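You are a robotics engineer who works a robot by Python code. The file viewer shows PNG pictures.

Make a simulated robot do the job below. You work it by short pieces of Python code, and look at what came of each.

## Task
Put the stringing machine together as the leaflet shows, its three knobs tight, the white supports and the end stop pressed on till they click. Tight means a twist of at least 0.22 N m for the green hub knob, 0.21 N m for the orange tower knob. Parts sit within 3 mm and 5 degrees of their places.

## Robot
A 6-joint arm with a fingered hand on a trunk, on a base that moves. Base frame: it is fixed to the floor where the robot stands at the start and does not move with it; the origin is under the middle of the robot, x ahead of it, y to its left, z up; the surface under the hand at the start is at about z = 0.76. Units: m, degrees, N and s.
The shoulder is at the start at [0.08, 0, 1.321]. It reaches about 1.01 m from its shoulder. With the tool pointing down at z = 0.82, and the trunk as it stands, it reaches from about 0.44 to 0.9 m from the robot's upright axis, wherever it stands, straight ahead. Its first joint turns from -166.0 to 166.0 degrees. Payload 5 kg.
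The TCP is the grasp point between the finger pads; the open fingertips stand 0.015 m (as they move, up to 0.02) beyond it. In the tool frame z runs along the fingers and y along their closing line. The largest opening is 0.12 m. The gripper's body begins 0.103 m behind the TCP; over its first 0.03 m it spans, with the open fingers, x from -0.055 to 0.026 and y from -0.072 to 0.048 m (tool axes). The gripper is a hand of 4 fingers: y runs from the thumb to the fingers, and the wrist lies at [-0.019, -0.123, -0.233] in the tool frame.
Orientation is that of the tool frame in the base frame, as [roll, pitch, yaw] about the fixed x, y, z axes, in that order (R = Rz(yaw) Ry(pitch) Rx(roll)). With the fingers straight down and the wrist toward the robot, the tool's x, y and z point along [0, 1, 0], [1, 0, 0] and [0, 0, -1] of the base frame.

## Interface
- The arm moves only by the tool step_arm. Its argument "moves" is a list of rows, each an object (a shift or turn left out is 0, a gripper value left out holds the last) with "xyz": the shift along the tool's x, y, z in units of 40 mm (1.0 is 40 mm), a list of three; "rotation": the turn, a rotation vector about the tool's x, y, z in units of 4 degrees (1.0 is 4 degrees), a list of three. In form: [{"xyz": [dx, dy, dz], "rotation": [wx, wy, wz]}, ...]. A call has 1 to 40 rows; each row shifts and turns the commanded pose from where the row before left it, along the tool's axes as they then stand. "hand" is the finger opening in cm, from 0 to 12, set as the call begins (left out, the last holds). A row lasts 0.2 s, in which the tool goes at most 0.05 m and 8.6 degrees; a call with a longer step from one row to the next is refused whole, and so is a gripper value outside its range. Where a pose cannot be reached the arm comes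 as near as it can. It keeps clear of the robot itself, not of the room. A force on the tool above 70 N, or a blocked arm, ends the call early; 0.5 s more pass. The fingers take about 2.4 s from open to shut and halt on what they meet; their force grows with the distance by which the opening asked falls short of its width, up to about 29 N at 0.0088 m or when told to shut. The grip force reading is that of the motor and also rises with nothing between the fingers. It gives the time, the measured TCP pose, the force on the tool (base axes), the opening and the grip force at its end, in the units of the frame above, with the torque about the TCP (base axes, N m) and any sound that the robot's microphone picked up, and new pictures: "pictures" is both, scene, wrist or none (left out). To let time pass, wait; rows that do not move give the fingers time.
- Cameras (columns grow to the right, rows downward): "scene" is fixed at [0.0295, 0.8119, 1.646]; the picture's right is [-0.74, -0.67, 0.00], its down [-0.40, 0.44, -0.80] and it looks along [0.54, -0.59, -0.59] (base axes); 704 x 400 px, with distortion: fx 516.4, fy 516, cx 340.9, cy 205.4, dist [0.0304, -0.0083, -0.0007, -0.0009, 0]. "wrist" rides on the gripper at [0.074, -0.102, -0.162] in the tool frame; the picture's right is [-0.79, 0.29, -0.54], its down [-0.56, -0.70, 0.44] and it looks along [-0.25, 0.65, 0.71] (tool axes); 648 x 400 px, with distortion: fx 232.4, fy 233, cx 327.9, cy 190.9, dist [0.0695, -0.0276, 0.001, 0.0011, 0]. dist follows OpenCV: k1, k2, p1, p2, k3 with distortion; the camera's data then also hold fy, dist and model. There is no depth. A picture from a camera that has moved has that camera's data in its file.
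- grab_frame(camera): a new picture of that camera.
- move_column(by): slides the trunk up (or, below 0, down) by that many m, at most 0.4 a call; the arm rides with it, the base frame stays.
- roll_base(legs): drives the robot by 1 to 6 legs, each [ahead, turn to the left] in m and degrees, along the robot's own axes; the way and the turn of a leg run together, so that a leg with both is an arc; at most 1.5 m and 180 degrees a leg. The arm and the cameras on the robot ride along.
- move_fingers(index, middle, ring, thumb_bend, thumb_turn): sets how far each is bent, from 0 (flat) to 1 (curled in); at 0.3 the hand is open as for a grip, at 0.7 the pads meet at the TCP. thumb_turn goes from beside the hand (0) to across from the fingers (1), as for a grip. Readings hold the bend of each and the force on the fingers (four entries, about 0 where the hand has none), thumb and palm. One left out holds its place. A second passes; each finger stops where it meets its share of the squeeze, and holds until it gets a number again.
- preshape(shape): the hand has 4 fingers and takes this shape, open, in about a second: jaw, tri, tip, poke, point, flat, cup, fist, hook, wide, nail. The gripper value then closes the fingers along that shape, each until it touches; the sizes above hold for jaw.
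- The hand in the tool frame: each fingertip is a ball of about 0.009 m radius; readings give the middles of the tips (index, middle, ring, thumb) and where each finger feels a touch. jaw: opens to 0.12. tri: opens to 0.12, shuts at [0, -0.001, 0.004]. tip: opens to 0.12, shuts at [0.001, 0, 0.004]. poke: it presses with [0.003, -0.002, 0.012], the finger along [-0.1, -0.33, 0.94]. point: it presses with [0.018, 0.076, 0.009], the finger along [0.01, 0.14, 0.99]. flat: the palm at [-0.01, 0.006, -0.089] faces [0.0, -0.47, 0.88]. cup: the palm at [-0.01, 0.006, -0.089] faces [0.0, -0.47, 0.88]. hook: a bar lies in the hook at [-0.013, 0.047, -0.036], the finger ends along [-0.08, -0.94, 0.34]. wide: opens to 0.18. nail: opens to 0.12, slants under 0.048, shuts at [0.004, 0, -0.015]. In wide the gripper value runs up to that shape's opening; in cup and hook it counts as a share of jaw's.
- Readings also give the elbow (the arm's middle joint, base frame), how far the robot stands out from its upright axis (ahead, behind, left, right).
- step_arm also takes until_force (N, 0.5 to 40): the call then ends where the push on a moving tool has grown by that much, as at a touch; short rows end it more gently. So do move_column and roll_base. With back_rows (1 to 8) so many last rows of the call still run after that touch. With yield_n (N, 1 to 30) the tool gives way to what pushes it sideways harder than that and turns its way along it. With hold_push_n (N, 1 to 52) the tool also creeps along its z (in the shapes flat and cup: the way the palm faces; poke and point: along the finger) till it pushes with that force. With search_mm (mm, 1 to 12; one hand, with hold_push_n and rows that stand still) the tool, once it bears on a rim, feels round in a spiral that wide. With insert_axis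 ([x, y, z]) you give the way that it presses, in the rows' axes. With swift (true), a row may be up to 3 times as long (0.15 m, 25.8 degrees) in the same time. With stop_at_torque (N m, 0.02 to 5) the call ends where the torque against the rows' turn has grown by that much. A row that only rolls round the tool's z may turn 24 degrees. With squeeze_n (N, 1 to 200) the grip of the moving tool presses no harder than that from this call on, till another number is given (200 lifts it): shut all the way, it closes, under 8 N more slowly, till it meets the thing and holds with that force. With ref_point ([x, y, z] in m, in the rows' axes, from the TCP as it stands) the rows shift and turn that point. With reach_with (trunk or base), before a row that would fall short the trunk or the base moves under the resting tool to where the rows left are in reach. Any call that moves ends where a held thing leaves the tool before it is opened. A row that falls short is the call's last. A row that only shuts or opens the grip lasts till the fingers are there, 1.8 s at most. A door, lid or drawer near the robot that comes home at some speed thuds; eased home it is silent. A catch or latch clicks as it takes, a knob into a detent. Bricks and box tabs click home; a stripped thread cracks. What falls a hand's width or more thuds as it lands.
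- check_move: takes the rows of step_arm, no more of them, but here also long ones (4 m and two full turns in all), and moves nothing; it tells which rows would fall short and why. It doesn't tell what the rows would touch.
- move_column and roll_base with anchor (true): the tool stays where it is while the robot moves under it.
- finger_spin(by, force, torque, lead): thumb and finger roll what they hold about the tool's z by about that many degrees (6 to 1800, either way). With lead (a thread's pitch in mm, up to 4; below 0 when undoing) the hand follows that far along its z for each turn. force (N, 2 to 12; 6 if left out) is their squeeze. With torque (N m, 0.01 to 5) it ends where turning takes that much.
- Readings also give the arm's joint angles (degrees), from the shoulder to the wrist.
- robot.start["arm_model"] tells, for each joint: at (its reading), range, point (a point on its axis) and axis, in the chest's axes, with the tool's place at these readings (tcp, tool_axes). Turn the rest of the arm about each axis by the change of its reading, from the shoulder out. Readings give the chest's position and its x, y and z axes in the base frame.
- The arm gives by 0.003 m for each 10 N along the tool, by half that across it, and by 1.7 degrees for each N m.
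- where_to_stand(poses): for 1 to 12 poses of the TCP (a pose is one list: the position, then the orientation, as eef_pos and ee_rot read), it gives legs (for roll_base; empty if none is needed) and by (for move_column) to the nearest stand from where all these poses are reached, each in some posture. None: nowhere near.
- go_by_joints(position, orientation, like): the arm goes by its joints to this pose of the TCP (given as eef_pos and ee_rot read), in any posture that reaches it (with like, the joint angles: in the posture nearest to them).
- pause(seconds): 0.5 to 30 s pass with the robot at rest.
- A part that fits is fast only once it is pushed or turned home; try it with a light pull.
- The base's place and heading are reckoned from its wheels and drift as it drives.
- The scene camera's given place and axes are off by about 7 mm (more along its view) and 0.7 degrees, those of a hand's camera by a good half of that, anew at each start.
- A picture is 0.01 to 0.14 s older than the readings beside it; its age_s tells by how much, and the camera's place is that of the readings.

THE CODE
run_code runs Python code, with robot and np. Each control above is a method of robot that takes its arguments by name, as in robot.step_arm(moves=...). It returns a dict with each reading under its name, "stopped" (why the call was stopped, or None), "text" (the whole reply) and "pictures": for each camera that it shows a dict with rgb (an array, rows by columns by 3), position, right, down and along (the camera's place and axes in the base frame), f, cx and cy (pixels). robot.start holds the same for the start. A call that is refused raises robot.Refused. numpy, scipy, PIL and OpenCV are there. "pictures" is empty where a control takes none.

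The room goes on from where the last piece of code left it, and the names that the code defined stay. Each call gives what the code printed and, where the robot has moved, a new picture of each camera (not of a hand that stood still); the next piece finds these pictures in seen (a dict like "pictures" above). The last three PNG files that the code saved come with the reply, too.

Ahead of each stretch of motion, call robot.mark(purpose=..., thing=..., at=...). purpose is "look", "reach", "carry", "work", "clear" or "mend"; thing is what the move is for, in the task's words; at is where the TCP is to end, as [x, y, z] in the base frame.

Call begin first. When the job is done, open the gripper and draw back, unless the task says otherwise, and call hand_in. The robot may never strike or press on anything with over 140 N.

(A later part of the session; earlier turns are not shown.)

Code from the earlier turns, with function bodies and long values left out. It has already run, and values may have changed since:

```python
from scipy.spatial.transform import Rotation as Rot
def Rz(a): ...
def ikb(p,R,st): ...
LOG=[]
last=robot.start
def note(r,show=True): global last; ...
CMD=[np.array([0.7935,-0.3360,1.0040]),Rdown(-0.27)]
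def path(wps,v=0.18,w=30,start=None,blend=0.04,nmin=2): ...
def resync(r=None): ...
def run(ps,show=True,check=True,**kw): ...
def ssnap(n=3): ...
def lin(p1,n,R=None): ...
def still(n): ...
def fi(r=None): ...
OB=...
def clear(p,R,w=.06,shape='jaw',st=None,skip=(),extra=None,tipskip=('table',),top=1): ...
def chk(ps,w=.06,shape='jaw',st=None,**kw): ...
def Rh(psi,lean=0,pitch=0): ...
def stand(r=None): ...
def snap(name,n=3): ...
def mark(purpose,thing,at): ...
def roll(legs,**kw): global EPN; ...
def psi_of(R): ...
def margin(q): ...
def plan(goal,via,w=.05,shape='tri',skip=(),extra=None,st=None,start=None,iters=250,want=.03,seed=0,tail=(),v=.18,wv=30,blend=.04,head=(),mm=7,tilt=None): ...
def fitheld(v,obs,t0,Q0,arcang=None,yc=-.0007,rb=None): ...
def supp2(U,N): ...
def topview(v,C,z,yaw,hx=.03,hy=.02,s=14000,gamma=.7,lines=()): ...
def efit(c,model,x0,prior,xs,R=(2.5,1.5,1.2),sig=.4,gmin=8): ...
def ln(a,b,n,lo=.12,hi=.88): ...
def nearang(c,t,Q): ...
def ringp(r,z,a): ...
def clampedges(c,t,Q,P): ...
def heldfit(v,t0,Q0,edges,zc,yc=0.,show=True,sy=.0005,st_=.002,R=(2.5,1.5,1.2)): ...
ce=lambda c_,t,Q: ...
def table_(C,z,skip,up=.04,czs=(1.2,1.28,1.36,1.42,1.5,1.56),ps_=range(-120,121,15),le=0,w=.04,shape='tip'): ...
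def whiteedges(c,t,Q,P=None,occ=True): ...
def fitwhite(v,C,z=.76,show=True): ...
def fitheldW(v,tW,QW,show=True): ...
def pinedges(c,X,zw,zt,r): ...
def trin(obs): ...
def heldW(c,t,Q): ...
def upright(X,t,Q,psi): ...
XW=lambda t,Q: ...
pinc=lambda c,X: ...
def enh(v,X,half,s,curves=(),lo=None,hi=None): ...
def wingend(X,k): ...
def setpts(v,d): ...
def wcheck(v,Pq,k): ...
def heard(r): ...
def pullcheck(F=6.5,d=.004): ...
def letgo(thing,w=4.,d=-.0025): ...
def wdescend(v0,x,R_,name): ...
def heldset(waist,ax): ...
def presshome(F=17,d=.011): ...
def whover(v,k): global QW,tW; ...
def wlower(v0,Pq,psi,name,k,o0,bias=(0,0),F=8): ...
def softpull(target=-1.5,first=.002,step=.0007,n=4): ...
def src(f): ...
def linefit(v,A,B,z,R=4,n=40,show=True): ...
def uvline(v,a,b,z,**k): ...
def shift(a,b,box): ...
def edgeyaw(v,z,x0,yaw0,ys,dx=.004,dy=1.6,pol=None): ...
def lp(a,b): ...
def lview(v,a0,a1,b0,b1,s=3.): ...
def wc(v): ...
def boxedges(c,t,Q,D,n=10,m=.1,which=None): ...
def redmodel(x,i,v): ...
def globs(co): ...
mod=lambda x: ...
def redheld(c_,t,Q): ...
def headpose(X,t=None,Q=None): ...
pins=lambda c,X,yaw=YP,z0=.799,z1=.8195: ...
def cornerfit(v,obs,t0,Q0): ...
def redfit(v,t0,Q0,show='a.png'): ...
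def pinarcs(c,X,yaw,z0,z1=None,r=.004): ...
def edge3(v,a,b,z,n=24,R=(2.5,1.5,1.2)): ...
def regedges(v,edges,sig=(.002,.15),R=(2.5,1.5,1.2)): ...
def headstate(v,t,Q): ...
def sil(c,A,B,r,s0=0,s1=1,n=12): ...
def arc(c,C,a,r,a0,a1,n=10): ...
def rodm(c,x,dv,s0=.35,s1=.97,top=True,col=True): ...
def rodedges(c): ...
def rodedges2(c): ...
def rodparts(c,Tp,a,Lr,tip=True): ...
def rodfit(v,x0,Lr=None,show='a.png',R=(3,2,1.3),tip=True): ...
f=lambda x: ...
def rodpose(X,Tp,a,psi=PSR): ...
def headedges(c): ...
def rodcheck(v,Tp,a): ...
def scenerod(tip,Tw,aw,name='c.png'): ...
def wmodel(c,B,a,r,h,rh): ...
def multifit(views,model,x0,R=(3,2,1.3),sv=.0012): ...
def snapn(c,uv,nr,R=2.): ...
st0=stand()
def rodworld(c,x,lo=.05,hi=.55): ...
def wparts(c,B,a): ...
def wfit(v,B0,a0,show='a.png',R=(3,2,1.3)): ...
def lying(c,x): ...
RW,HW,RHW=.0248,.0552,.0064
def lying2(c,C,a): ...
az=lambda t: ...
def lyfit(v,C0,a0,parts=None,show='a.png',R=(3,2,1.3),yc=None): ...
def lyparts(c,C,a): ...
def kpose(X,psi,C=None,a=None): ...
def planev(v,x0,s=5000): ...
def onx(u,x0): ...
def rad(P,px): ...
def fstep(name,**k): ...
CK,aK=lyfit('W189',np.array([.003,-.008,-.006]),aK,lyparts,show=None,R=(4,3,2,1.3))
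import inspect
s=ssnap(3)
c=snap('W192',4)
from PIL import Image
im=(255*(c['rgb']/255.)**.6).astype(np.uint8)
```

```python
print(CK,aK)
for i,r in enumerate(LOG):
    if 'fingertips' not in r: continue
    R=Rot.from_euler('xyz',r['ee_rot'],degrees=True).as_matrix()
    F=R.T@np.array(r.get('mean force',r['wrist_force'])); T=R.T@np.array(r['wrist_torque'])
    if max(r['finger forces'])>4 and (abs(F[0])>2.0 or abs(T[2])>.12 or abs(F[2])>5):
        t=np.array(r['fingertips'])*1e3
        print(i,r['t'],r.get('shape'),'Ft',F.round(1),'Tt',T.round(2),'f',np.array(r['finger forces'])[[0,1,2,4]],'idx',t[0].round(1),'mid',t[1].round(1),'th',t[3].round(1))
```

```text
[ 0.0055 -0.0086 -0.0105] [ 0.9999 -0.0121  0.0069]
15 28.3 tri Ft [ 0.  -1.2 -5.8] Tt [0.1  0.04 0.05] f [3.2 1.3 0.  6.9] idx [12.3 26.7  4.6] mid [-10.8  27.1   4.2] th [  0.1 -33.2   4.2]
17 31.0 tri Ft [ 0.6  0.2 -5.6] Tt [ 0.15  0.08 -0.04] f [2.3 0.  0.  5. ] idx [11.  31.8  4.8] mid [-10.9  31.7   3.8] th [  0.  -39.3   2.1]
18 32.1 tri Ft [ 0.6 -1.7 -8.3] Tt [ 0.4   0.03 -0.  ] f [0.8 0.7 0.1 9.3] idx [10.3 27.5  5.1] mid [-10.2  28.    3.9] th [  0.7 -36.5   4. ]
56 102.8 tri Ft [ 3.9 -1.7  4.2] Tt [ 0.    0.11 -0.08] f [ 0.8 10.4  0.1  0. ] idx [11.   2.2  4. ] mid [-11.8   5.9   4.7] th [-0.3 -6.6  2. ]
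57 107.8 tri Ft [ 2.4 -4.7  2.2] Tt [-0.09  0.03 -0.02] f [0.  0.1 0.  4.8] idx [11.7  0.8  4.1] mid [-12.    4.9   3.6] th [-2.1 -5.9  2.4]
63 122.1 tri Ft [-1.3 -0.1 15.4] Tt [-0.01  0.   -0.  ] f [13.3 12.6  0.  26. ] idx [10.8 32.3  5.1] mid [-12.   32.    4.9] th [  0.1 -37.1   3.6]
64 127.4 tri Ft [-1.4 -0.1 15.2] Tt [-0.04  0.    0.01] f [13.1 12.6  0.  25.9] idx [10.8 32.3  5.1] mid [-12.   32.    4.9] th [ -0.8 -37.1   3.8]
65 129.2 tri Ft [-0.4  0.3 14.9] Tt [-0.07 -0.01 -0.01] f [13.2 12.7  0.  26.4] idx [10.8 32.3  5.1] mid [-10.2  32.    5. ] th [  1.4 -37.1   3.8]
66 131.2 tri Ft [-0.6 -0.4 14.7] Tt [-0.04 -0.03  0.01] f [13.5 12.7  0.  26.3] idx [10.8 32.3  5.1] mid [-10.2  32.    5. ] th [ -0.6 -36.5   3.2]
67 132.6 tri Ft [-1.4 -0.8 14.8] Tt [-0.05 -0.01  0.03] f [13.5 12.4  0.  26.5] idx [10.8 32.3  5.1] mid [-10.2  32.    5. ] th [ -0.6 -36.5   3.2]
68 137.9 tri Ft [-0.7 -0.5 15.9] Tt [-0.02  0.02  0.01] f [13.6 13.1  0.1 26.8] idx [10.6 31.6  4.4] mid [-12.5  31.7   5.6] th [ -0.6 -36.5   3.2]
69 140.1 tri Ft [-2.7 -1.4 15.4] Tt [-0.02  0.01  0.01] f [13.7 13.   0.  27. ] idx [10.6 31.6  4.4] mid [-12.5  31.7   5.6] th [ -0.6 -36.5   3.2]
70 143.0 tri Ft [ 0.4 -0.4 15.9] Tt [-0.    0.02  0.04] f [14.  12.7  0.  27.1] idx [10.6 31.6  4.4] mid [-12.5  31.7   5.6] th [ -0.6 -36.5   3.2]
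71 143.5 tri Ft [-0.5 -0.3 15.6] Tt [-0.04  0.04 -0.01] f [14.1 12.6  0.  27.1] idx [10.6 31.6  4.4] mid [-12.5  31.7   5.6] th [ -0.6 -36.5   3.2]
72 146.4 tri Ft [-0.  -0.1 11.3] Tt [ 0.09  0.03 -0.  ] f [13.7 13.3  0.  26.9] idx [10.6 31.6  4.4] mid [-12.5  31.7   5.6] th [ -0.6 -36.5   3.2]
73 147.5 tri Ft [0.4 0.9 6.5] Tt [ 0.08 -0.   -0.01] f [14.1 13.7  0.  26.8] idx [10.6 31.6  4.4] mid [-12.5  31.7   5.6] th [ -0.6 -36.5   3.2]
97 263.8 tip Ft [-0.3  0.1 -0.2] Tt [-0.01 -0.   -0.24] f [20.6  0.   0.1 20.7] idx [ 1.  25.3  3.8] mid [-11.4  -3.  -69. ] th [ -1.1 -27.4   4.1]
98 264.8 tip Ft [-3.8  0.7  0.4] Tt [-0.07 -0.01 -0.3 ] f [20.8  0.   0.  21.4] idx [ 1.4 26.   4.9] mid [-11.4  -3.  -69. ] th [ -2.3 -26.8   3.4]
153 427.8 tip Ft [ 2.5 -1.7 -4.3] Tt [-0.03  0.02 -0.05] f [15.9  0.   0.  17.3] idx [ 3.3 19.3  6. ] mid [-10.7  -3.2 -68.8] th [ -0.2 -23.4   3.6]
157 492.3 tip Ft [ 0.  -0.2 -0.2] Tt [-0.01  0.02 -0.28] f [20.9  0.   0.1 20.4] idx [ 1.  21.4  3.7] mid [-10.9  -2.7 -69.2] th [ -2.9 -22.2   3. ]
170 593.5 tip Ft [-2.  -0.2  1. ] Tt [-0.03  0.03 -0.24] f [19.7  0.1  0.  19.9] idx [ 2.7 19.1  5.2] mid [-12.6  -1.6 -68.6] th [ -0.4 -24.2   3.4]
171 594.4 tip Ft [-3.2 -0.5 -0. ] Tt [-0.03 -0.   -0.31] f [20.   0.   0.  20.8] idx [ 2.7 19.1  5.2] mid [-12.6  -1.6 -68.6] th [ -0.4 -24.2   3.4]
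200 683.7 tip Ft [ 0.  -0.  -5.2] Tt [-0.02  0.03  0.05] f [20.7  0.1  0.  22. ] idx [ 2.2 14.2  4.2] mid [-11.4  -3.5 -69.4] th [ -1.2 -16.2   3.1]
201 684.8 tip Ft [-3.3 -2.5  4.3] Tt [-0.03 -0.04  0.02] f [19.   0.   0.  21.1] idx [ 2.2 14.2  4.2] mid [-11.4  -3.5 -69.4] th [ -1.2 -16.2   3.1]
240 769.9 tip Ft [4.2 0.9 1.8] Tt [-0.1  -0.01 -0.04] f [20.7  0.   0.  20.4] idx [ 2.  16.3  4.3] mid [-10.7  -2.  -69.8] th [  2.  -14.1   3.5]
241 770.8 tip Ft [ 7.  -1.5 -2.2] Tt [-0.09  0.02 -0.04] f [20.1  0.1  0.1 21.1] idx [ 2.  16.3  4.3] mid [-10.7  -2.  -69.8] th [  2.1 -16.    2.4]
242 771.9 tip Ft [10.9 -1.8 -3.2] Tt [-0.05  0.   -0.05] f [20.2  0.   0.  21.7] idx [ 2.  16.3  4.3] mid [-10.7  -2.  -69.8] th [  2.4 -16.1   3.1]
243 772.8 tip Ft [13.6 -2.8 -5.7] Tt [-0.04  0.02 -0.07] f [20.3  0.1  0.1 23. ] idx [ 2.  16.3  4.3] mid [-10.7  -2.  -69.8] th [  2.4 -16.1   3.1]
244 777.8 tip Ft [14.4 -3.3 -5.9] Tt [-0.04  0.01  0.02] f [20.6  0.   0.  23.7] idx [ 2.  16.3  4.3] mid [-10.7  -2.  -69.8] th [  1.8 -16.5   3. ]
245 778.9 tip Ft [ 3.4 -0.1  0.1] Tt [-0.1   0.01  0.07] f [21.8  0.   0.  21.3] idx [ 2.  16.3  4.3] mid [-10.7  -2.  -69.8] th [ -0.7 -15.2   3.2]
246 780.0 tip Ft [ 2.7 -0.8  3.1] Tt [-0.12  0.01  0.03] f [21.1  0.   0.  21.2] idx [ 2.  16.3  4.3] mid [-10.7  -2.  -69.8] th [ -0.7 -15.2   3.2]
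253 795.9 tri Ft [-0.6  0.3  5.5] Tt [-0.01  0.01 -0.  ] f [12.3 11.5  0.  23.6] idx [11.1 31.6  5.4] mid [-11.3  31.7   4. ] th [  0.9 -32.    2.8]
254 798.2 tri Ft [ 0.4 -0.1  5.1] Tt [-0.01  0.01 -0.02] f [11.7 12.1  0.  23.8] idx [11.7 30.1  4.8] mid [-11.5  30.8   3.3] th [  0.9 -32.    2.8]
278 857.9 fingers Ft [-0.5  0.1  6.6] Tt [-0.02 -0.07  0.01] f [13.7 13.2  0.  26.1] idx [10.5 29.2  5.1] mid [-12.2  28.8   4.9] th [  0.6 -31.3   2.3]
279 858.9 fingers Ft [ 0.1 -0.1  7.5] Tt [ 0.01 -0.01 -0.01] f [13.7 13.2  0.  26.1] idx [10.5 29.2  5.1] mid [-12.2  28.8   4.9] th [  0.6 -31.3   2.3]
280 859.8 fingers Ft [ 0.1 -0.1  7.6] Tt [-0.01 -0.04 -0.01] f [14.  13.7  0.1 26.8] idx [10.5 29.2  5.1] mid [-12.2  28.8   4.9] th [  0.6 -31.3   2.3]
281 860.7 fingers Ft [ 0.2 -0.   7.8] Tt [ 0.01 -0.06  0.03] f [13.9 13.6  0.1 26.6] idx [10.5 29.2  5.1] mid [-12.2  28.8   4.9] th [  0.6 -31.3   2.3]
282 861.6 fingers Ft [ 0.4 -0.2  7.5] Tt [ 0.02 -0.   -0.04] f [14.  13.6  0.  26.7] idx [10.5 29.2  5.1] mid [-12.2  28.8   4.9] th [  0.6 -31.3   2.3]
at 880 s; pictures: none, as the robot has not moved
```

```python
C1,a1=lyfit('W192',np.array([.005,-.003,-.010]),np.array([1.,0,0]),lyparts)
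print(st0, list(OB.keys()))
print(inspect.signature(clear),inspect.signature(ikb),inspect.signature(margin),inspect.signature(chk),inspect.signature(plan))
for k in OB: print(k,OB[k])
```

```text
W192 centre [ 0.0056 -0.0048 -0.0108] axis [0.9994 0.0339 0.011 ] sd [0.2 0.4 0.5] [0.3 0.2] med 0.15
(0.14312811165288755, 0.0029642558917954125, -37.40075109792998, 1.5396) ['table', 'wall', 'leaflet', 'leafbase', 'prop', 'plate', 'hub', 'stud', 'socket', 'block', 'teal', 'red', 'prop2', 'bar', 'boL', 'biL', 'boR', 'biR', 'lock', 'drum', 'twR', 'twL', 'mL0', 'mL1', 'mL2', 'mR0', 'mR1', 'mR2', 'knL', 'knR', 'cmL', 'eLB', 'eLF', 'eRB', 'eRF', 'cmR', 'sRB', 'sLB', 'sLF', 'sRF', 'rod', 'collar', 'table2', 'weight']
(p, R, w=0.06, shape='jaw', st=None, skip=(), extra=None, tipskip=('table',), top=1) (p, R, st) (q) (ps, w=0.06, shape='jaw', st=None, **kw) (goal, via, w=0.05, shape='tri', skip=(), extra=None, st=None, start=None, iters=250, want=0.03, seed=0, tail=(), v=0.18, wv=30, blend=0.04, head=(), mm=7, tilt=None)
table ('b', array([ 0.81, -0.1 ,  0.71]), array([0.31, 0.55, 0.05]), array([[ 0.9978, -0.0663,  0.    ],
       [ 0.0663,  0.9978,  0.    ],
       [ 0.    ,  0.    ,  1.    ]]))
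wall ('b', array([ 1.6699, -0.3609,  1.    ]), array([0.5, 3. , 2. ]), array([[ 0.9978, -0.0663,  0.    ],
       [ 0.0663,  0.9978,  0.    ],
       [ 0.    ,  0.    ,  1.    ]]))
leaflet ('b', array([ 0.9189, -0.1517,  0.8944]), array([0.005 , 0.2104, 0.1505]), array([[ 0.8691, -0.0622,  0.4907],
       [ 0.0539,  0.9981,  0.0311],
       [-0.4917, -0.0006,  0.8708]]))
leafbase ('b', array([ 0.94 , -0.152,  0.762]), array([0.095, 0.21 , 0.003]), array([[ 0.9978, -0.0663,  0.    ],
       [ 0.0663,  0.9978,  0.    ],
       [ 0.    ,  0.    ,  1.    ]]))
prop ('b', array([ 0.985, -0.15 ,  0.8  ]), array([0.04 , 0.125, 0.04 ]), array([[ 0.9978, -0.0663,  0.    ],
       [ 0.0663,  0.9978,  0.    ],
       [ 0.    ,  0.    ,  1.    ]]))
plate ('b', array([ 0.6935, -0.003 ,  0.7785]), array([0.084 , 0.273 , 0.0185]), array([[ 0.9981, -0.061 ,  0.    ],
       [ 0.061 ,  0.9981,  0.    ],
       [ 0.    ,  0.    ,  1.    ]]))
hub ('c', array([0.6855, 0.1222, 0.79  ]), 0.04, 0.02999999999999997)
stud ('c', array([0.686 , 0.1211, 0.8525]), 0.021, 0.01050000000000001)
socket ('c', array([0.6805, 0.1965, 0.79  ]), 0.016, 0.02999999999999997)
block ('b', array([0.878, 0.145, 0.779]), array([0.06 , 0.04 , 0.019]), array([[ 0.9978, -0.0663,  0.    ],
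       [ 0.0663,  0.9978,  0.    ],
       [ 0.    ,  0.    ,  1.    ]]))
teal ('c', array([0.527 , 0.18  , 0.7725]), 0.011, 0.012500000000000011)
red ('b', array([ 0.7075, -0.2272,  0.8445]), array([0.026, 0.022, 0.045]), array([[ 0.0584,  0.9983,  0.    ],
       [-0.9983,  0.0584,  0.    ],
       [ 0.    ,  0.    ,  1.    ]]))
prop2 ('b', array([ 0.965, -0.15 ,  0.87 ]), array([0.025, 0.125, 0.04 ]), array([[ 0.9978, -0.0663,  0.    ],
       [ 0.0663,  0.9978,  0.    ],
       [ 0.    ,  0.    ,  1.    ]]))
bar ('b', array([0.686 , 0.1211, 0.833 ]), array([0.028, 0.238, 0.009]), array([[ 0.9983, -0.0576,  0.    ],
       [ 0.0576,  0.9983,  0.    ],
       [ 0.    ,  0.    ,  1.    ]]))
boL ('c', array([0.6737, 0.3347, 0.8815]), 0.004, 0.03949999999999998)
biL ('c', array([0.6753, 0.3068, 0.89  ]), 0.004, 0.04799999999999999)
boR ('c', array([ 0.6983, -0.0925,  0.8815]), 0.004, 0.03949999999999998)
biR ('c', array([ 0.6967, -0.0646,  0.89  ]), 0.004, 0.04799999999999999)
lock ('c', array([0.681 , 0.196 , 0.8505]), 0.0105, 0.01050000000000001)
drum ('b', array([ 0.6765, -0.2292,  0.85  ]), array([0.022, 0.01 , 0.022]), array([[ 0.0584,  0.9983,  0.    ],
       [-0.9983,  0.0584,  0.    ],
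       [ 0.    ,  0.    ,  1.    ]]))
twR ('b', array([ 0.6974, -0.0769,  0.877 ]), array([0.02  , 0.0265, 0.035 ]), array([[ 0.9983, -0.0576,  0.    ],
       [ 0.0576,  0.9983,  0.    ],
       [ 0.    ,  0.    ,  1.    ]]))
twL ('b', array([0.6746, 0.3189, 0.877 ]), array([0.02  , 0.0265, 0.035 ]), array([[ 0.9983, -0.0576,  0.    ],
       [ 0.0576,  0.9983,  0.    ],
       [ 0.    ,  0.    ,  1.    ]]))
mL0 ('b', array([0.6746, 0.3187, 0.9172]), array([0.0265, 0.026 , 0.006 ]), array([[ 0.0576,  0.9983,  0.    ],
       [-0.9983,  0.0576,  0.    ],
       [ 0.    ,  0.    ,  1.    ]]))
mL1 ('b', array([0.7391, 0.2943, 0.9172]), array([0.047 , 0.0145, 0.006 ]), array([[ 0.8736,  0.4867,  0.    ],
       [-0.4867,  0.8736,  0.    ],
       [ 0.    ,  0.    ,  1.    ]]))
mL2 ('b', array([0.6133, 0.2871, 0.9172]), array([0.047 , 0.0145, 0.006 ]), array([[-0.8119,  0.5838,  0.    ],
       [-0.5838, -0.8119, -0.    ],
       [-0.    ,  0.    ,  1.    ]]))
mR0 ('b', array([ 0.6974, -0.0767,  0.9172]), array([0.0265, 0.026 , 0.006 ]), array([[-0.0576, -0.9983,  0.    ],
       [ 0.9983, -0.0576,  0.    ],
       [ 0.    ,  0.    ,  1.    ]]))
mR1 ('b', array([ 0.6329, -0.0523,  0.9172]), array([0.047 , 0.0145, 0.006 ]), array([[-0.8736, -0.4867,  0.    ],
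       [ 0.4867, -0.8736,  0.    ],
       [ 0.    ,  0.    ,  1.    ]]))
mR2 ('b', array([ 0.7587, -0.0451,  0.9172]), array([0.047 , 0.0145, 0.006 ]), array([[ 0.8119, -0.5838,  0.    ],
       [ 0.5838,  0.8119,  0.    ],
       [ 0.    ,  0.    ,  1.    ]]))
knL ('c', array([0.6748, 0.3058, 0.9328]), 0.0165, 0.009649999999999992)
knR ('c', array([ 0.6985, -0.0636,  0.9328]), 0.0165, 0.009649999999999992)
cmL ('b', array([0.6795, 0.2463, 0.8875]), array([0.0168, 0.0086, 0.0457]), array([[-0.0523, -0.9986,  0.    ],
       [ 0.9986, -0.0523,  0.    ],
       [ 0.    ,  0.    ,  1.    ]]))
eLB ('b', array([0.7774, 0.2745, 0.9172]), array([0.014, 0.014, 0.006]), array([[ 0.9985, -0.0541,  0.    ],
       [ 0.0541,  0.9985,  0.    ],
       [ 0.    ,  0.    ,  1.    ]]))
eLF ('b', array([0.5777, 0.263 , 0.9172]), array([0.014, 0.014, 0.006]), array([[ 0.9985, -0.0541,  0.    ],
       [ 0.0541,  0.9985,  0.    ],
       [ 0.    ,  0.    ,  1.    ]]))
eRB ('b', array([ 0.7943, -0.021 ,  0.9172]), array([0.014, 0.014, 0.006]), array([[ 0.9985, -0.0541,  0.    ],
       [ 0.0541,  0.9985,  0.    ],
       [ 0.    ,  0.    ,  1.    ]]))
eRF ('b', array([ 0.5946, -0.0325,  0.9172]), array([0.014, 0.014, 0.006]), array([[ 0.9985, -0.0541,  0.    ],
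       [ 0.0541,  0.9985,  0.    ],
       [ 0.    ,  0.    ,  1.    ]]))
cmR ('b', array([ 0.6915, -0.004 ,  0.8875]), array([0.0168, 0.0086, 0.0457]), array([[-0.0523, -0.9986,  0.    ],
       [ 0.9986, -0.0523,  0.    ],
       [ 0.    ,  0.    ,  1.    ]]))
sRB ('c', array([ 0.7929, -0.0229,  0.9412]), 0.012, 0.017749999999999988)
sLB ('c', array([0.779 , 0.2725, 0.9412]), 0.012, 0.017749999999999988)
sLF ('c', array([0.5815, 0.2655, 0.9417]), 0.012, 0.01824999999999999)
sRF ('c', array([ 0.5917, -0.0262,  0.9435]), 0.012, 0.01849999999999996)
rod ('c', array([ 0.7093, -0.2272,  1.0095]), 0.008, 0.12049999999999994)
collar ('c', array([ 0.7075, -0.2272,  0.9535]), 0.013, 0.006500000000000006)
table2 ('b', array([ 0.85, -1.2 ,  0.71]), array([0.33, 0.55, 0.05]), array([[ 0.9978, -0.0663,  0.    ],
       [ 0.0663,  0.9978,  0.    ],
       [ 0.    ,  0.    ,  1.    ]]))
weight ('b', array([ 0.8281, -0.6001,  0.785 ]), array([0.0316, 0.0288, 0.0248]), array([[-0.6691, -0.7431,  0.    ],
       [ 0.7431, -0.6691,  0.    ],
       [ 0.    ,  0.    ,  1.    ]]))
at 880 s; pictures: a.png
```

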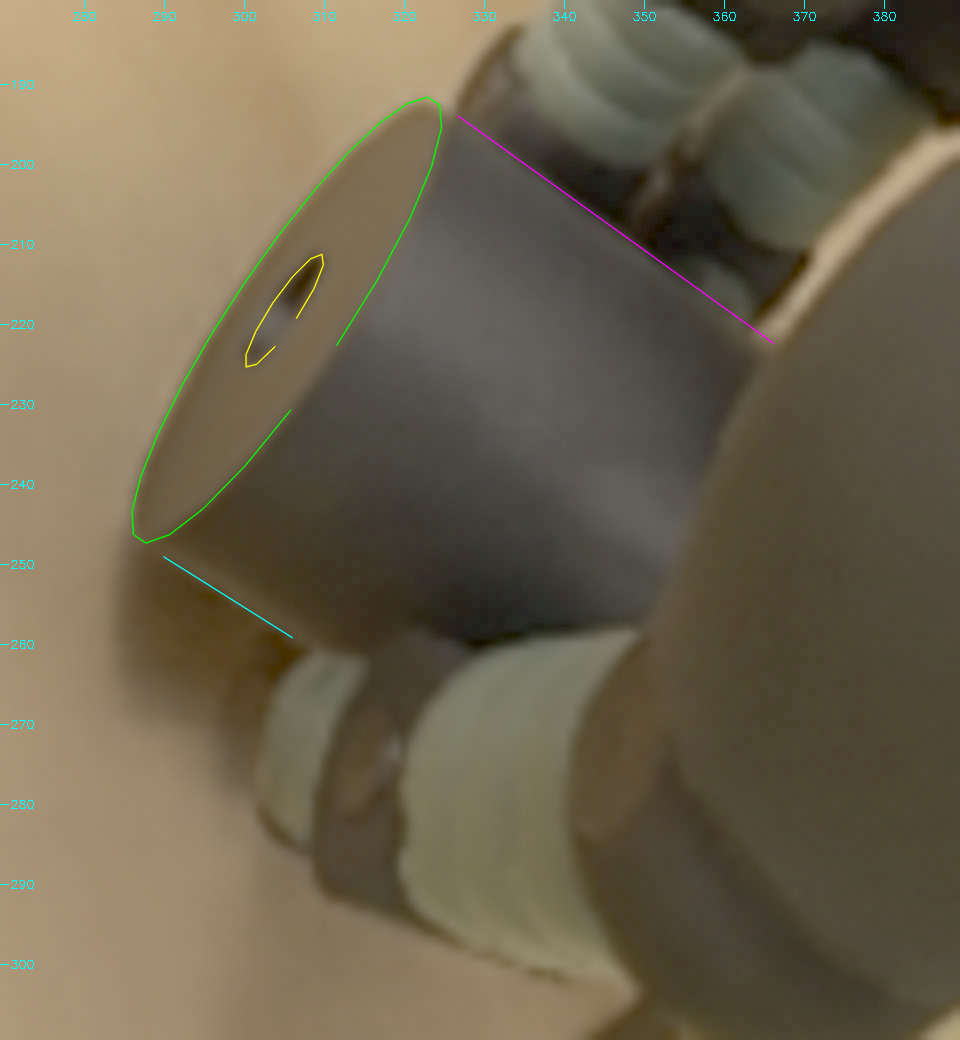

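```python
Cg=np.array([.0005,-.001,-.0005]); ag=np.array([1.,0,0])
def leanpose(S,psi,lean,h,C=Cg):
    "hand pose with the weight centre over S and its lowest rim point h above the table"
    R=Rh(psi,lean); zc=.760+h+RW*np.cos(np.radians(lean))+HW/2*np.sin(np.radians(lean))
    return np.array([S[0],S[1],zc])-R@C,R
st1=(st0[0],st0[1],st0[2],1.277)
for S in [(.68,-.486),(.74,-.48),(.80,-.47)]:
    print('S',S)
    for psi in (-90,-75,-60,-45,-30,-15):
        o=[]
        for lean,h in((0,0),(30,.003),(60,.008),(75,.02),(90,.05)):
            p,R=leanpose(S,psi,lean,h); c,m=clear(p,R,.04,'jaw',st1,skip=('weight',)); o.append('%3.0f %s'%(m,c))
        print(psi,' | '.join(o))
print('put')
for cz in (1.277,1.40,1.50):
  for psi in (-60,-45,-30,-15,0):
    o=[]
    for zb in (1.14,1.05,.96):
        p,R=kpose([.7076,-.2276,zb],psi,Cg,ag); c,m=clear(p,R,.04,'jaw',(*st1[:3],cz),skip=('weight','rod','collar')); o.append('%3.0f %s'%(m,c))
    print(cz,psi,' | '.join(o))
```

```text
S (0.68, -0.486)
-90  27 (0.079, 'rod', 'wrist') |  47 (0.082, 'table', 'knuckle') |  45 (0.038, 'table', 'knuckle') |  41 (0.02, 'table', 'knuckle') |  41 (0.014, 'table', 'palm')
-75  33 (0.097, 'collar', 'cam') |  48 (0.082, 'table', 'knuckle') |  52 (0.038, 'table', 'knuckle') |  49 (0.02, 'table', 'knuckle') |  50 (0.014, 'table', 'palm')
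-60  37 (0.089, 'collar', 'cam') |  46 (0.082, 'table', 'knuckle') |  56 (0.038, 'table', 'knuckle') |  57 (0.02, 'table', 'knuckle') |  49 (0.014, 'table', 'palm')
-45  39 (0.098, 'red', 'cam') |  40 (0.082, 'table', 'knuckle') |  44 (0.038, 'table', 'knuckle') |  39 (0.02, 'table', 'knuckle') |  27 (0.014, 'table', 'palm')
-30  38 (0.101, 'table', 'knuckle') |  34 (0.082, 'table', 'knuckle') |  29 (0.038, 'table', 'knuckle') | -99 (0.02, 'table', 'knuckle') | -99 (0.013, 'table', 'flange')
-15  35 (0.101, 'table', 'knuckle') |  28 (0.082, 'table', 'knuckle') | -99 (0.038, 'table', 'knuckle') | -99 (0.02, 'table', 'knuckle') | -99 (-0.0, 'table2', 'wrist')
S (0.74, -0.48)
-90  30 (0.046, 'rod', 'fore') |  49 (0.082, 'table', 'knuckle') |  57 (0.038, 'table', 'knuckle') |  53 (0.02, 'table', 'knuckle') |  50 (0.0, 'table', 'wrist')
-75  36 (0.069, 'rod', 'fore') |  51 (0.082, 'table', 'knuckle') |  62 (0.038, 'table', 'knuckle') |  60 (0.02, 'table', 'knuckle') |  57 (0.01, 'table', 'wrist')
-60  40 (0.09, 'collar', 'cam') |  50 (0.082, 'table', 'knuckle') |  61 (0.038, 'table', 'knuckle') |  51 (0.02, 'table', 'knuckle') |  43 (0.013, 'table', 'flange')
-45  42 (0.084, 'collar', 'cam') |  46 (0.082, 'table', 'knuckle') |  45 (0.038, 'table', 'knuckle') |  30 (0.02, 'table', 'knuckle') |  14 (0.012, 'table', 'wrist')
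-30  42 (0.096, 'collar', 'cam') |  40 (0.082, 'table', 'knuckle') |  14 (0.038, 'table', 'knuckle') | -99 (0.02, 'table', 'knuckle') | -99 (0.002, 'table', 'wrist')
-15  40 (0.101, 'table', 'knuckle') |  34 (0.082, 'table', 'knuckle') | -99 (0.038, 'table', 'knuckle') | -99 (0.02, 'table', 'knuckle') | -99 (-0.0, 'table', 'wrist')
S (0.8, -0.47)
-90  34 (0.014, 'rod', 'fore') |  51 (0.06, 'collar', 'wrist') |  64 (0.038, 'table', 'knuckle') |  63 (0.02, 'table', 'knuckle') |  10 (-0.0, 'table', 'wrist')
-75  39 (0.035, 'rod', 'fore') |  54 (0.082, 'table', 'knuckle') |  64 (0.038, 'table', 'knuckle') |  57 (0.02, 'table', 'knuckle') |  49 (-0.0, 'table', 'wrist')
-60  44 (0.058, 'rod', 'fore') |  54 (0.082, 'table', 'knuckle') |  54 (0.038, 'table', 'knuckle') |  44 (0.02, 'table', 'knuckle') |  34 (-0.0, 'table', 'wrist')
-45  47 (0.085, 'rod', 'fore') |  51 (0.082, 'table', 'knuckle') |  36 (0.038, 'table', 'knuckle') |  17 (0.02, 'table', 'knuckle') | -99 (-0.0, 'table', 'wrist')
-30  47 (0.089, 'collar', 'cam') |  41 (0.082, 'table', 'knuckle') | -99 (0.038, 'table', 'knuckle') | -99 (0.02, 'table', 'knuckle') | -99 (-0.0, 'table', 'wrist')
-15  46 (0.098, 'leafbase', 'tip') |  17 (0.082, 'table', 'knuckle') | -99 (0.038, 'table', 'knuckle') | -99 (0.02, 'table', 'knuckle') | -99 (-0.0, 'table', 'wrist')
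put
1.277 -60   7 (0.181, 'table', 'upper') |  15 (0.142, 'red', 'fing') |  21 (0.052, 'red', 'tip')
1.277 -45  16 (0.172, 'table', 'upper') |  23 (0.142, 'red', 'fing') |  33 (0.052, 'red', 'tip')
1.277 -30  27 (0.166, 'table', 'upper') |  34 (0.141, 'red', 'fing') |  42 (0.052, 'red', 'fing')
1.277 -15  27 (0.165, 'table', 'upper') |  27 (0.141, 'red', 'fing') |  28 (0.051, 'red', 'fing')
1.277 0  17 (0.174, 'table', 'upper') |  15 (0.141, 'red', 'fing') |  15 (0.052, 'red', 'fing')
1.4 -60  18 (0.228, 'red', 'knuckle') |  19 (0.142, 'red', 'fing') |  17 (0.052, 'red', 'tip')
1.4 -45  26 (0.228, 'red', 'palm') |  33 (0.142, 'red', 'fing') |  31 (0.052, 'red', 'tip')
1.4 -30  37 (0.228, 'red', 'palm') |  42 (0.141, 'red', 'fing') |  43 (0.052, 'red', 'fing')
1.4 -15  27 (0.229, 'red', 'palm') |  28 (0.141, 'red', 'fing') |  28 (0.051, 'red', 'fing')
1.4 0  15 (0.23, 'knR', 'tip') |  15 (0.141, 'red', 'fing') |  15 (0.052, 'red', 'fing')
1.5 -60  18 (0.228, 'red', 'knuckle') |  17 (0.142, 'red', 'fing') |  24 (0.052, 'red', 'tip')
1.5 -45  32 (0.228, 'red', 'palm') |  31 (0.142, 'red', 'fing') |  38 (0.052, 'red', 'tip')
1.5 -30  42 (0.228, 'red', 'palm') |  43 (0.141, 'red', 'fing') |  42 (0.052, 'red', 'fing')
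1.5 -15  28 (0.229, 'red', 'palm') |  28 (0.141, 'red', 'fing') |  27 (0.051, 'red', 'fing')
1.5 0  14 (0.23, 'knR', 'tip') |  15 (0.141, 'red', 'fing') | -99 (0.052, 'red', 'fing')
at 880 s; pictures: none, as the robot has not moved
```

```python
hd=az(-37.6) if callable(az) and np.size(az(0.))==3 and abs(az(90.)[1]-1)<1e-6 else np.array([np.cos(np.radians(-37.6)),np.sin(np.radians(-37.6)),0]); print(hd)
p0,R0=CMD[0].copy(),CMD[1].copy(); s0=stand()
for d in (0,.06,.12,.19):
    print(d,clear(p0+[0,0,.015]-hd*d,R0,.04,'tri',(s0[0]-hd[0]*d,s0[1]-hd[1]*d,s0[2],s0[3]),skip=('weight',),top=3))
mark('mend','black weight',p0+[0,0,.017]-hd*.19)
r=run(path([(p0+[0,0,.017],R0)],v=.03)+[(p0+[0,0,.017],R0)]*3); fi(); print(r.get('mean force'),r.get('touch'))
snap('W193',4); C2,a2=lyfit('W193',C1,a1,lyparts)
```

```text
[ 0.7923 -0.6101  0.    ]
0 ([(0.03, 'table2', 'tip'), (0.071, 'table', 'curl'), (0.17, 'rod', 'upper')], 17.41481729360015)
0.06 ([(0.064, 'table2', 'tip'), (0.071, 'table', 'curl'), (0.161, 'leaflet', 'fing')], 17.41481729360015)
0.12 ([(0.071, 'table', 'curl'), (0.102, 'table2', 'tip'), (0.155, 'leaflet', 'fing')], 17.414817293600095)
0.19 ([(0.071, 'table', 'curl'), (0.148, 'table2', 'tip'), (0.16, 'plate', 'fing')], 17.414817293600137)
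t 882.1 pos [0.8223, -0.6092, 0.7926] rot [-179.7, -0.2, 132.4] F [-0.5, 0.5, -8.1] T [-0.03, -0.05, -0.02] w 0.0344 ff 29.0 q [16.0, 48.3, 0.0, 47.0, 37.0, -98.3, -91.9] stop None
{'mean force': [-0.01, -0.04, -7.35], 'touch': [[0.0127, 0.0181, 0.0025], [-0.0107, 0.0169, 0.0012], None, [0.005, -0.0264, -0.0025]], "joints allow a turn about the tool's z of": [200.0, -10.0]}
   meas-cmd mm [-0.5 -0.3  0.2] deg [-0.15 -0.14  0.1 ]
   tips [0.0105, 0.0239, 0.0035] [-0.0121, 0.0224, 0.0025] [0.0061, -0.0307, 0.0038] forces [15.1, 15.3, 0.1, 0.0, 28.3, 0.1] bend [0.61, 0.63, 1.0, 0.56, 0.98]
[-0.01, -0.04, -7.35] [[0.0127, 0.0181, 0.0025], [-0.0107, 0.0169, 0.0012], None, [0.005, -0.0264, -0.0025]]
W193 centre [ 0.0058 -0.0028 -0.0074] axis [0.997  0.073  0.0251] sd [0.2 0.5 0.6] [0.2 0.2] med 0.19
at 882 s; pictures: scene, wrist, a.png
```

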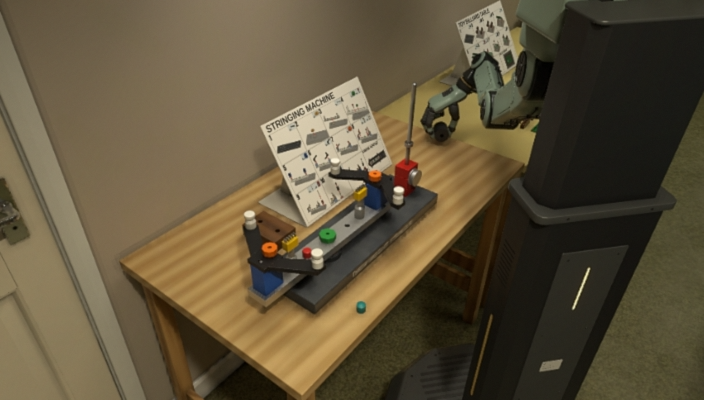

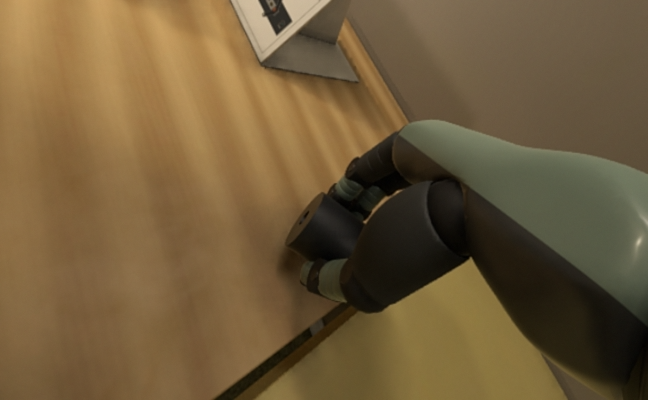

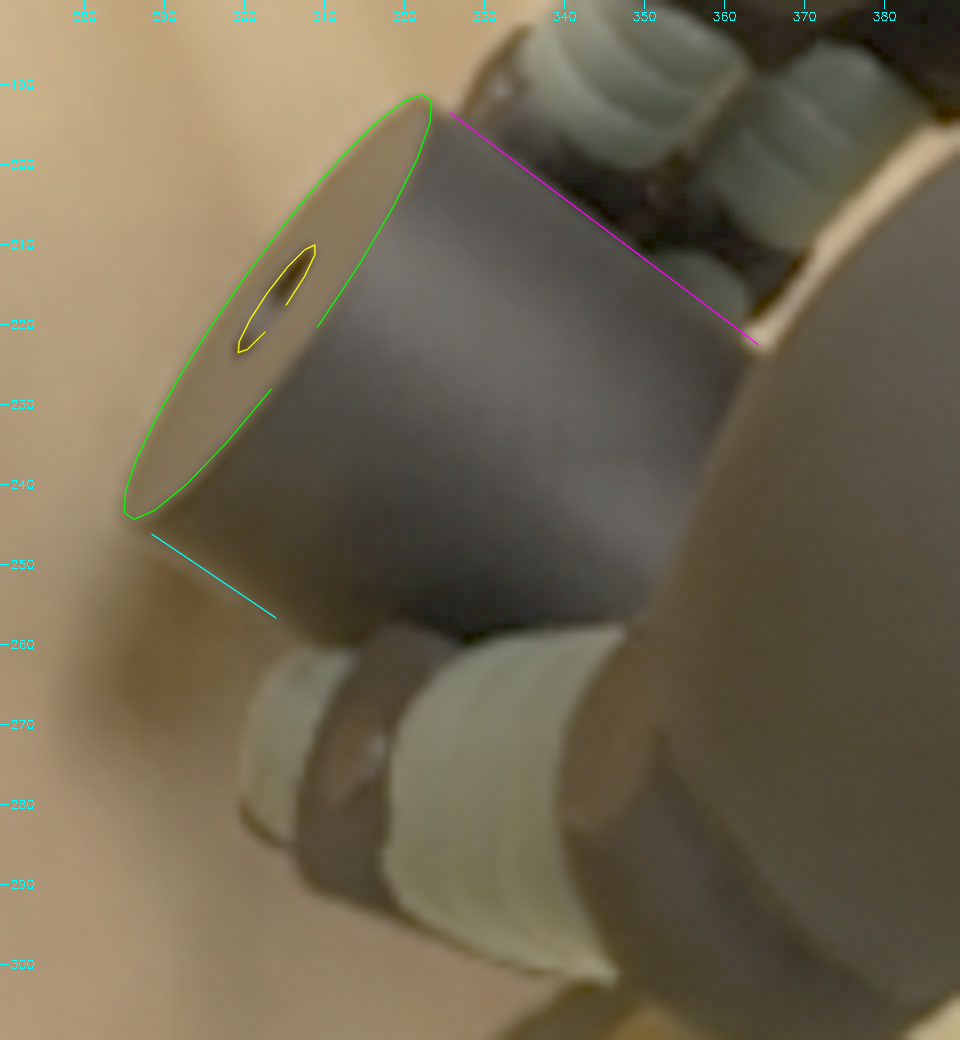

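```python
r=roll([[-0.19,0]]); fi(); print(r.get('touch'))
snap('W194',4); C3,a3=lyfit('W194',C2,a2,lyparts)
```

```text
t 883.8 pos [0.6734, -0.493, 0.792] rot [-179.7, -0.2, 132.2] F [-0.3, -0.4, -8.2] T [0.04, 0.0, -0.01] w 0.0341 ff 29.0 q [16.0, 48.3, 0.0, 47.0, 37.0, -98.3, -92.0] stop None
epoch 11 [  0.141   0.005 -37.662   1.277] [ 0.6759 -0.4866  0.7918]
   tips [0.0117, 0.0222, 0.0039] [-0.0121, 0.0224, 0.0025] [0.0048, -0.0316, 0.0031] forces [14.9, 15.2, 0.0, 0.1, 27.8, 0.0] bend [0.61, 0.63, 1.0, 0.57, 0.99]
[[0.011, 0.018, 0.0027], [-0.0113, 0.0157, -0.0003], None, [0.0045, -0.0283, -0.0035]]
W194 centre [ 0.0059 -0.0039 -0.0082] axis [0.9972 0.0667 0.0339] sd [0.2 0.4 0.6] [0.2 0.2] med 0.18
at 884 s; pictures: scene, wrist, a.png
```

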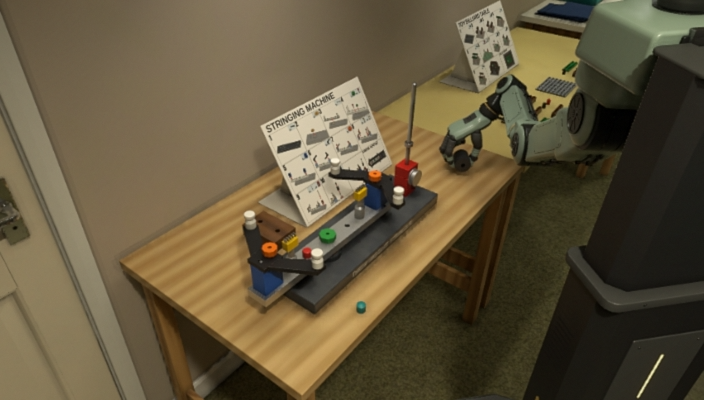

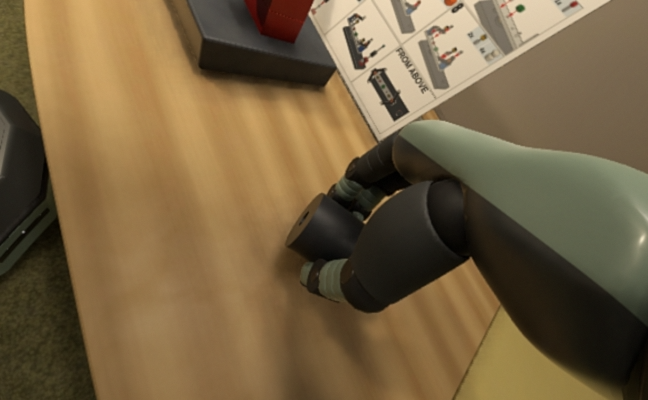

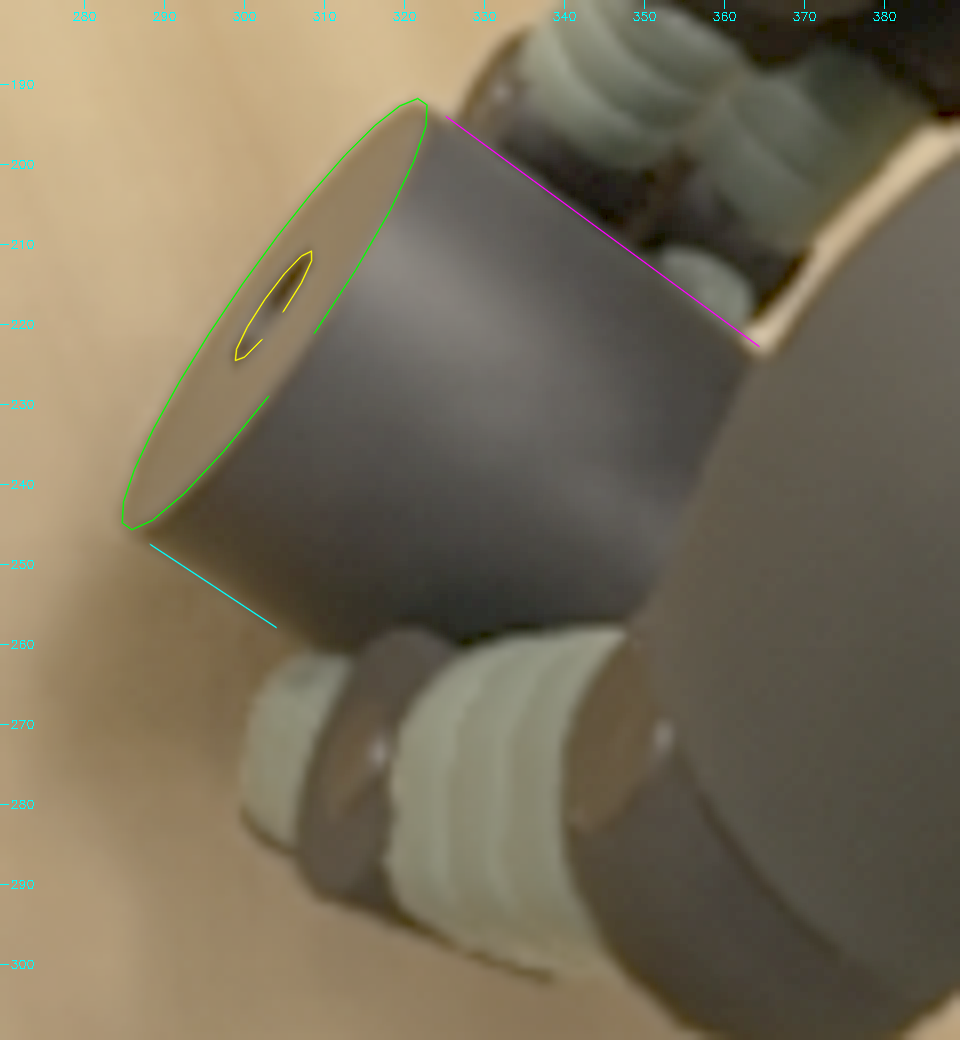

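```python
R1=Rh(-60); S=np.array([.690,-.480])
p1=np.array([S[0],S[1],.7935]); p2=np.array([S[0],S[1],.781])
ps=path([(p1,R1),(p2,R1)],v=.05,w=35,blend=.008); chk(ps,.04,'tri',skip=('weight',))
mark('mend','black weight',[S[0],S[1],.777])
r=run(ps); fi()
r=run(lin([S[0],S[1],.7755],4)+still(0),until_force=4); fi(); print(r.get('touch'))
snap('W195',4); C4,a4=lyfit('W195',C3,a3,lyparts)
```

```text
rows 19 min joint margin 17 at 0 [(0.062, 'table', 'curl', 18), (0.081, 'collar', 'cam', 15), (0.086, 'red', 'cam', 18), (0.086, 'rod', 'cam', 16)]
t 887.9 pos [0.6864, -0.4847, 0.7836] rot [-179.7, 0.0, 29.7] F [-0.1, 0.7, -7.4] T [-0.06, 0.0, 0.02] w 0.0344 ff 28.8 q [2.1, 24.5, 0.0, 88.1, -12.0, -77.8, 18.9] stop None
{'touch': [[0.0124, 0.0163, 0.0017], [-0.0099, 0.0168, -0.0002], None, [0.0043, -0.0277, -0.0036]], "joints allow a turn about the tool's z of": [90.0, -110.0]}
   meas-cmd mm [-0.5  1.4  2.6] deg [0.26 0.15 0.2 ]
   tips [0.0117, 0.0222, 0.0039] [-0.0108, 0.0216, 0.0021] [0.0048, -0.0316, 0.0031] forces [14.1, 18.5, 0.0, 0.0, 30.0, 0.0] bend [0.61, 0.63, 1.0, 0.56, 0.99]
t 889.8 pos [0.6852, -0.4843, 0.7765] rot [-179.7, 0.0, 29.7] F [0.3, -0.4, -8.1] T [-0.09, 0.05, -0.01] w 0.0344 ff 29.3 q [2.2, 24.2, 0.0, 87.5, -12.1, -76.9, 19.0] stop None
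{'touch': [[0.0123, 0.0175, 0.0016], [-0.0099, 0.0162, 0.0], None, [0.0046, -0.0284, -0.0038]], "joints allow a turn about the tool's z of": [90.0, -110.0]}
   meas-cmd mm [-1.7  1.8  1. ] deg [0.26 0.15 0.2 ]
   tips [0.0117, 0.0222, 0.0039] [-0.0108, 0.0216, 0.0021] [0.0048, -0.0316, 0.0031] forces [14.1, 18.5, 0.0, 0.1, 30.0, 0.0] bend [0.61, 0.64, 1.0, 0.56, 0.99]
[[0.0123, 0.0175, 0.0016], [-0.0099, 0.0162, 0.0], None, [0.0046, -0.0284, -0.0038]]
W195 centre [ 0.0062 -0.0046 -0.0086] axis [0.9966 0.0527 0.0635] sd [0.2 0.5 0.6] [0.2 0.2] med 0.18
at 890 s; pictures: scene, wrist, a.png
```

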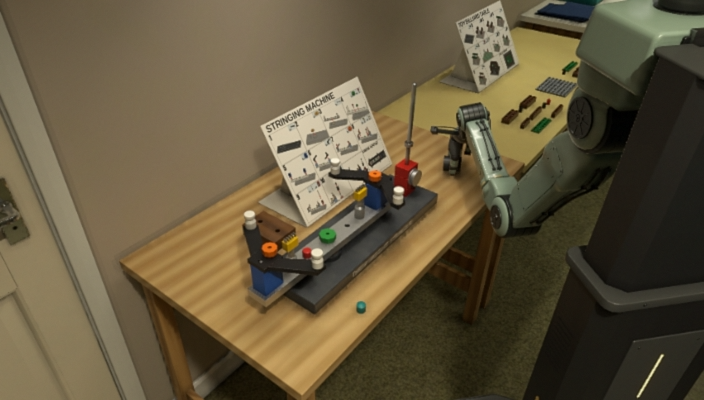

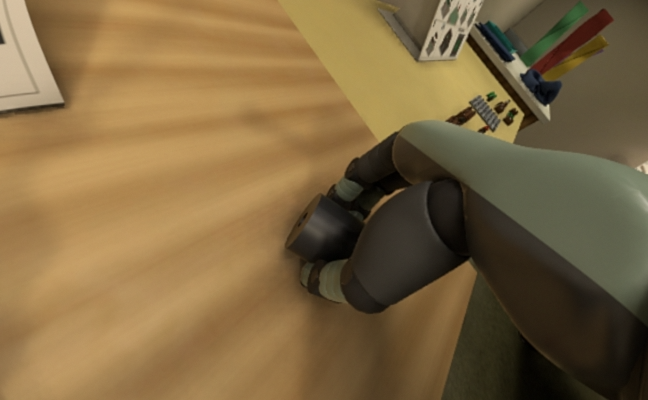

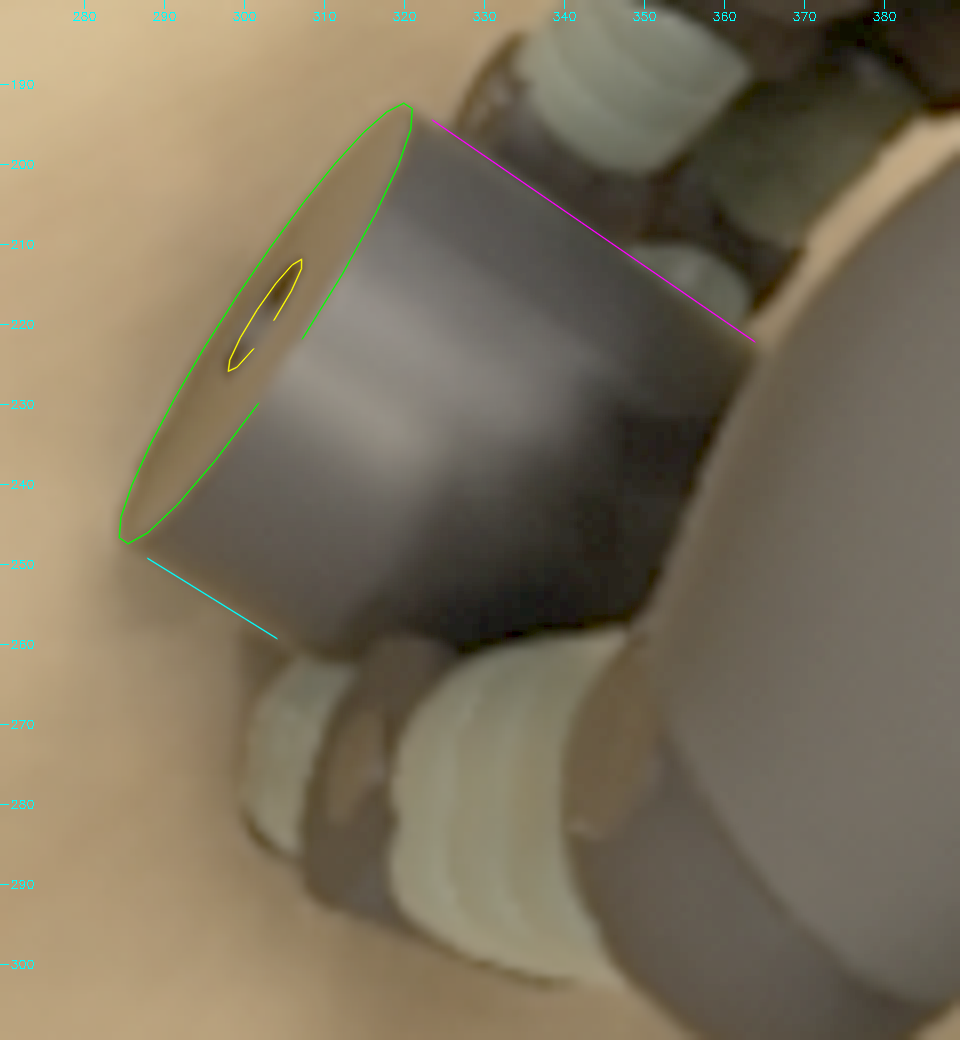

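```python
resync(); p0,R0=CMD[0].copy(),CMD[1].copy(); print(p0)
R1=Rz(-np.degrees(np.arctan(.05)))@Rh(psi_of(R0))
Xw=p0+R0@C4; Xw[2]=.7848
Cg=np.array([.0025,-.001,-.0005]); p1=Xw-R1@Cg; print(p1,psi_of(R1))
mark('mend','black weight',p1)
r=run(still(4)+path([(p1,R1)],v=.03,w=10,nmin=3),hand=7.0); fi()
r=note(robot.preshape(shape='jaw')); fi(); print(r['fingertips'])
snap('W196',4); C5,a5=lyfit('W196',Cg,np.array([1.,0,0]),lying2)
```

```text
[ 0.6883 -0.4782  0.7765]
[ 0.6896 -0.4732  0.7843] -62.663047354648306
t 893.1 pos [0.6869, -0.4803, 0.7854] rot [179.8, -0.2, 26.9] F [0.3, -1.3, -0.1] T [0.02, -0.01, -0.01] w 0.0694 ff 0.0 q [1.1, 24.2, 0.0, 88.7, -14.2, -78.4, 22.5] stop None
{"joints allow a turn about the tool's z of": [90.0, -120.0]}
   meas-cmd mm [ 0.4 -1.   1.1] deg [-0.09 -0.27  0.06]
   tips [0.0112, 0.0436, 0.0046] [-0.0117, 0.0441, 0.0042] [-0.0004, -0.0467, 0.0028] forces [0.1, 0.1, 0.0, 0.0, 0.1, 0.0] bend [0.47, 0.47, 0.95, 0.47, 0.99]
t 894.0 pos [0.6868, -0.4804, 0.7854] rot [179.9, -0.2, 26.9] F [0.3, 0.0, 0.3] T [-0.01, 0.02, 0.0] w 0.1137 ff 0.1 q [1.1, 24.2, 0.0, 88.7, -14.2, -78.4, 22.5] stop None
   tips [0.0062, 0.0638, 0.0053] [-0.0146, 0.0695, 0.0051] [-0.0006, -0.0689, 0.0023] forces [0.0, 0.0, 0.0, 0.0, 0.0, 0.0] bend [0.32, 0.3, 0.36, 0.33, 0.97]
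[[0.0062, 0.0638, 0.0053], [-0.0146, 0.0695, 0.0051], [-0.0352, 0.0598, 0.0024], [-0.0006, -0.0689, 0.0023]]
W196 centre [ 0.0019 -0.0025  0.0022] axis [ 0.9999  0.015  -0.001 ] sd [0.2 0.4 0.6] [0.2 0.2] med 0.13
at 894 s; pictures: scene, wrist, a.png
```

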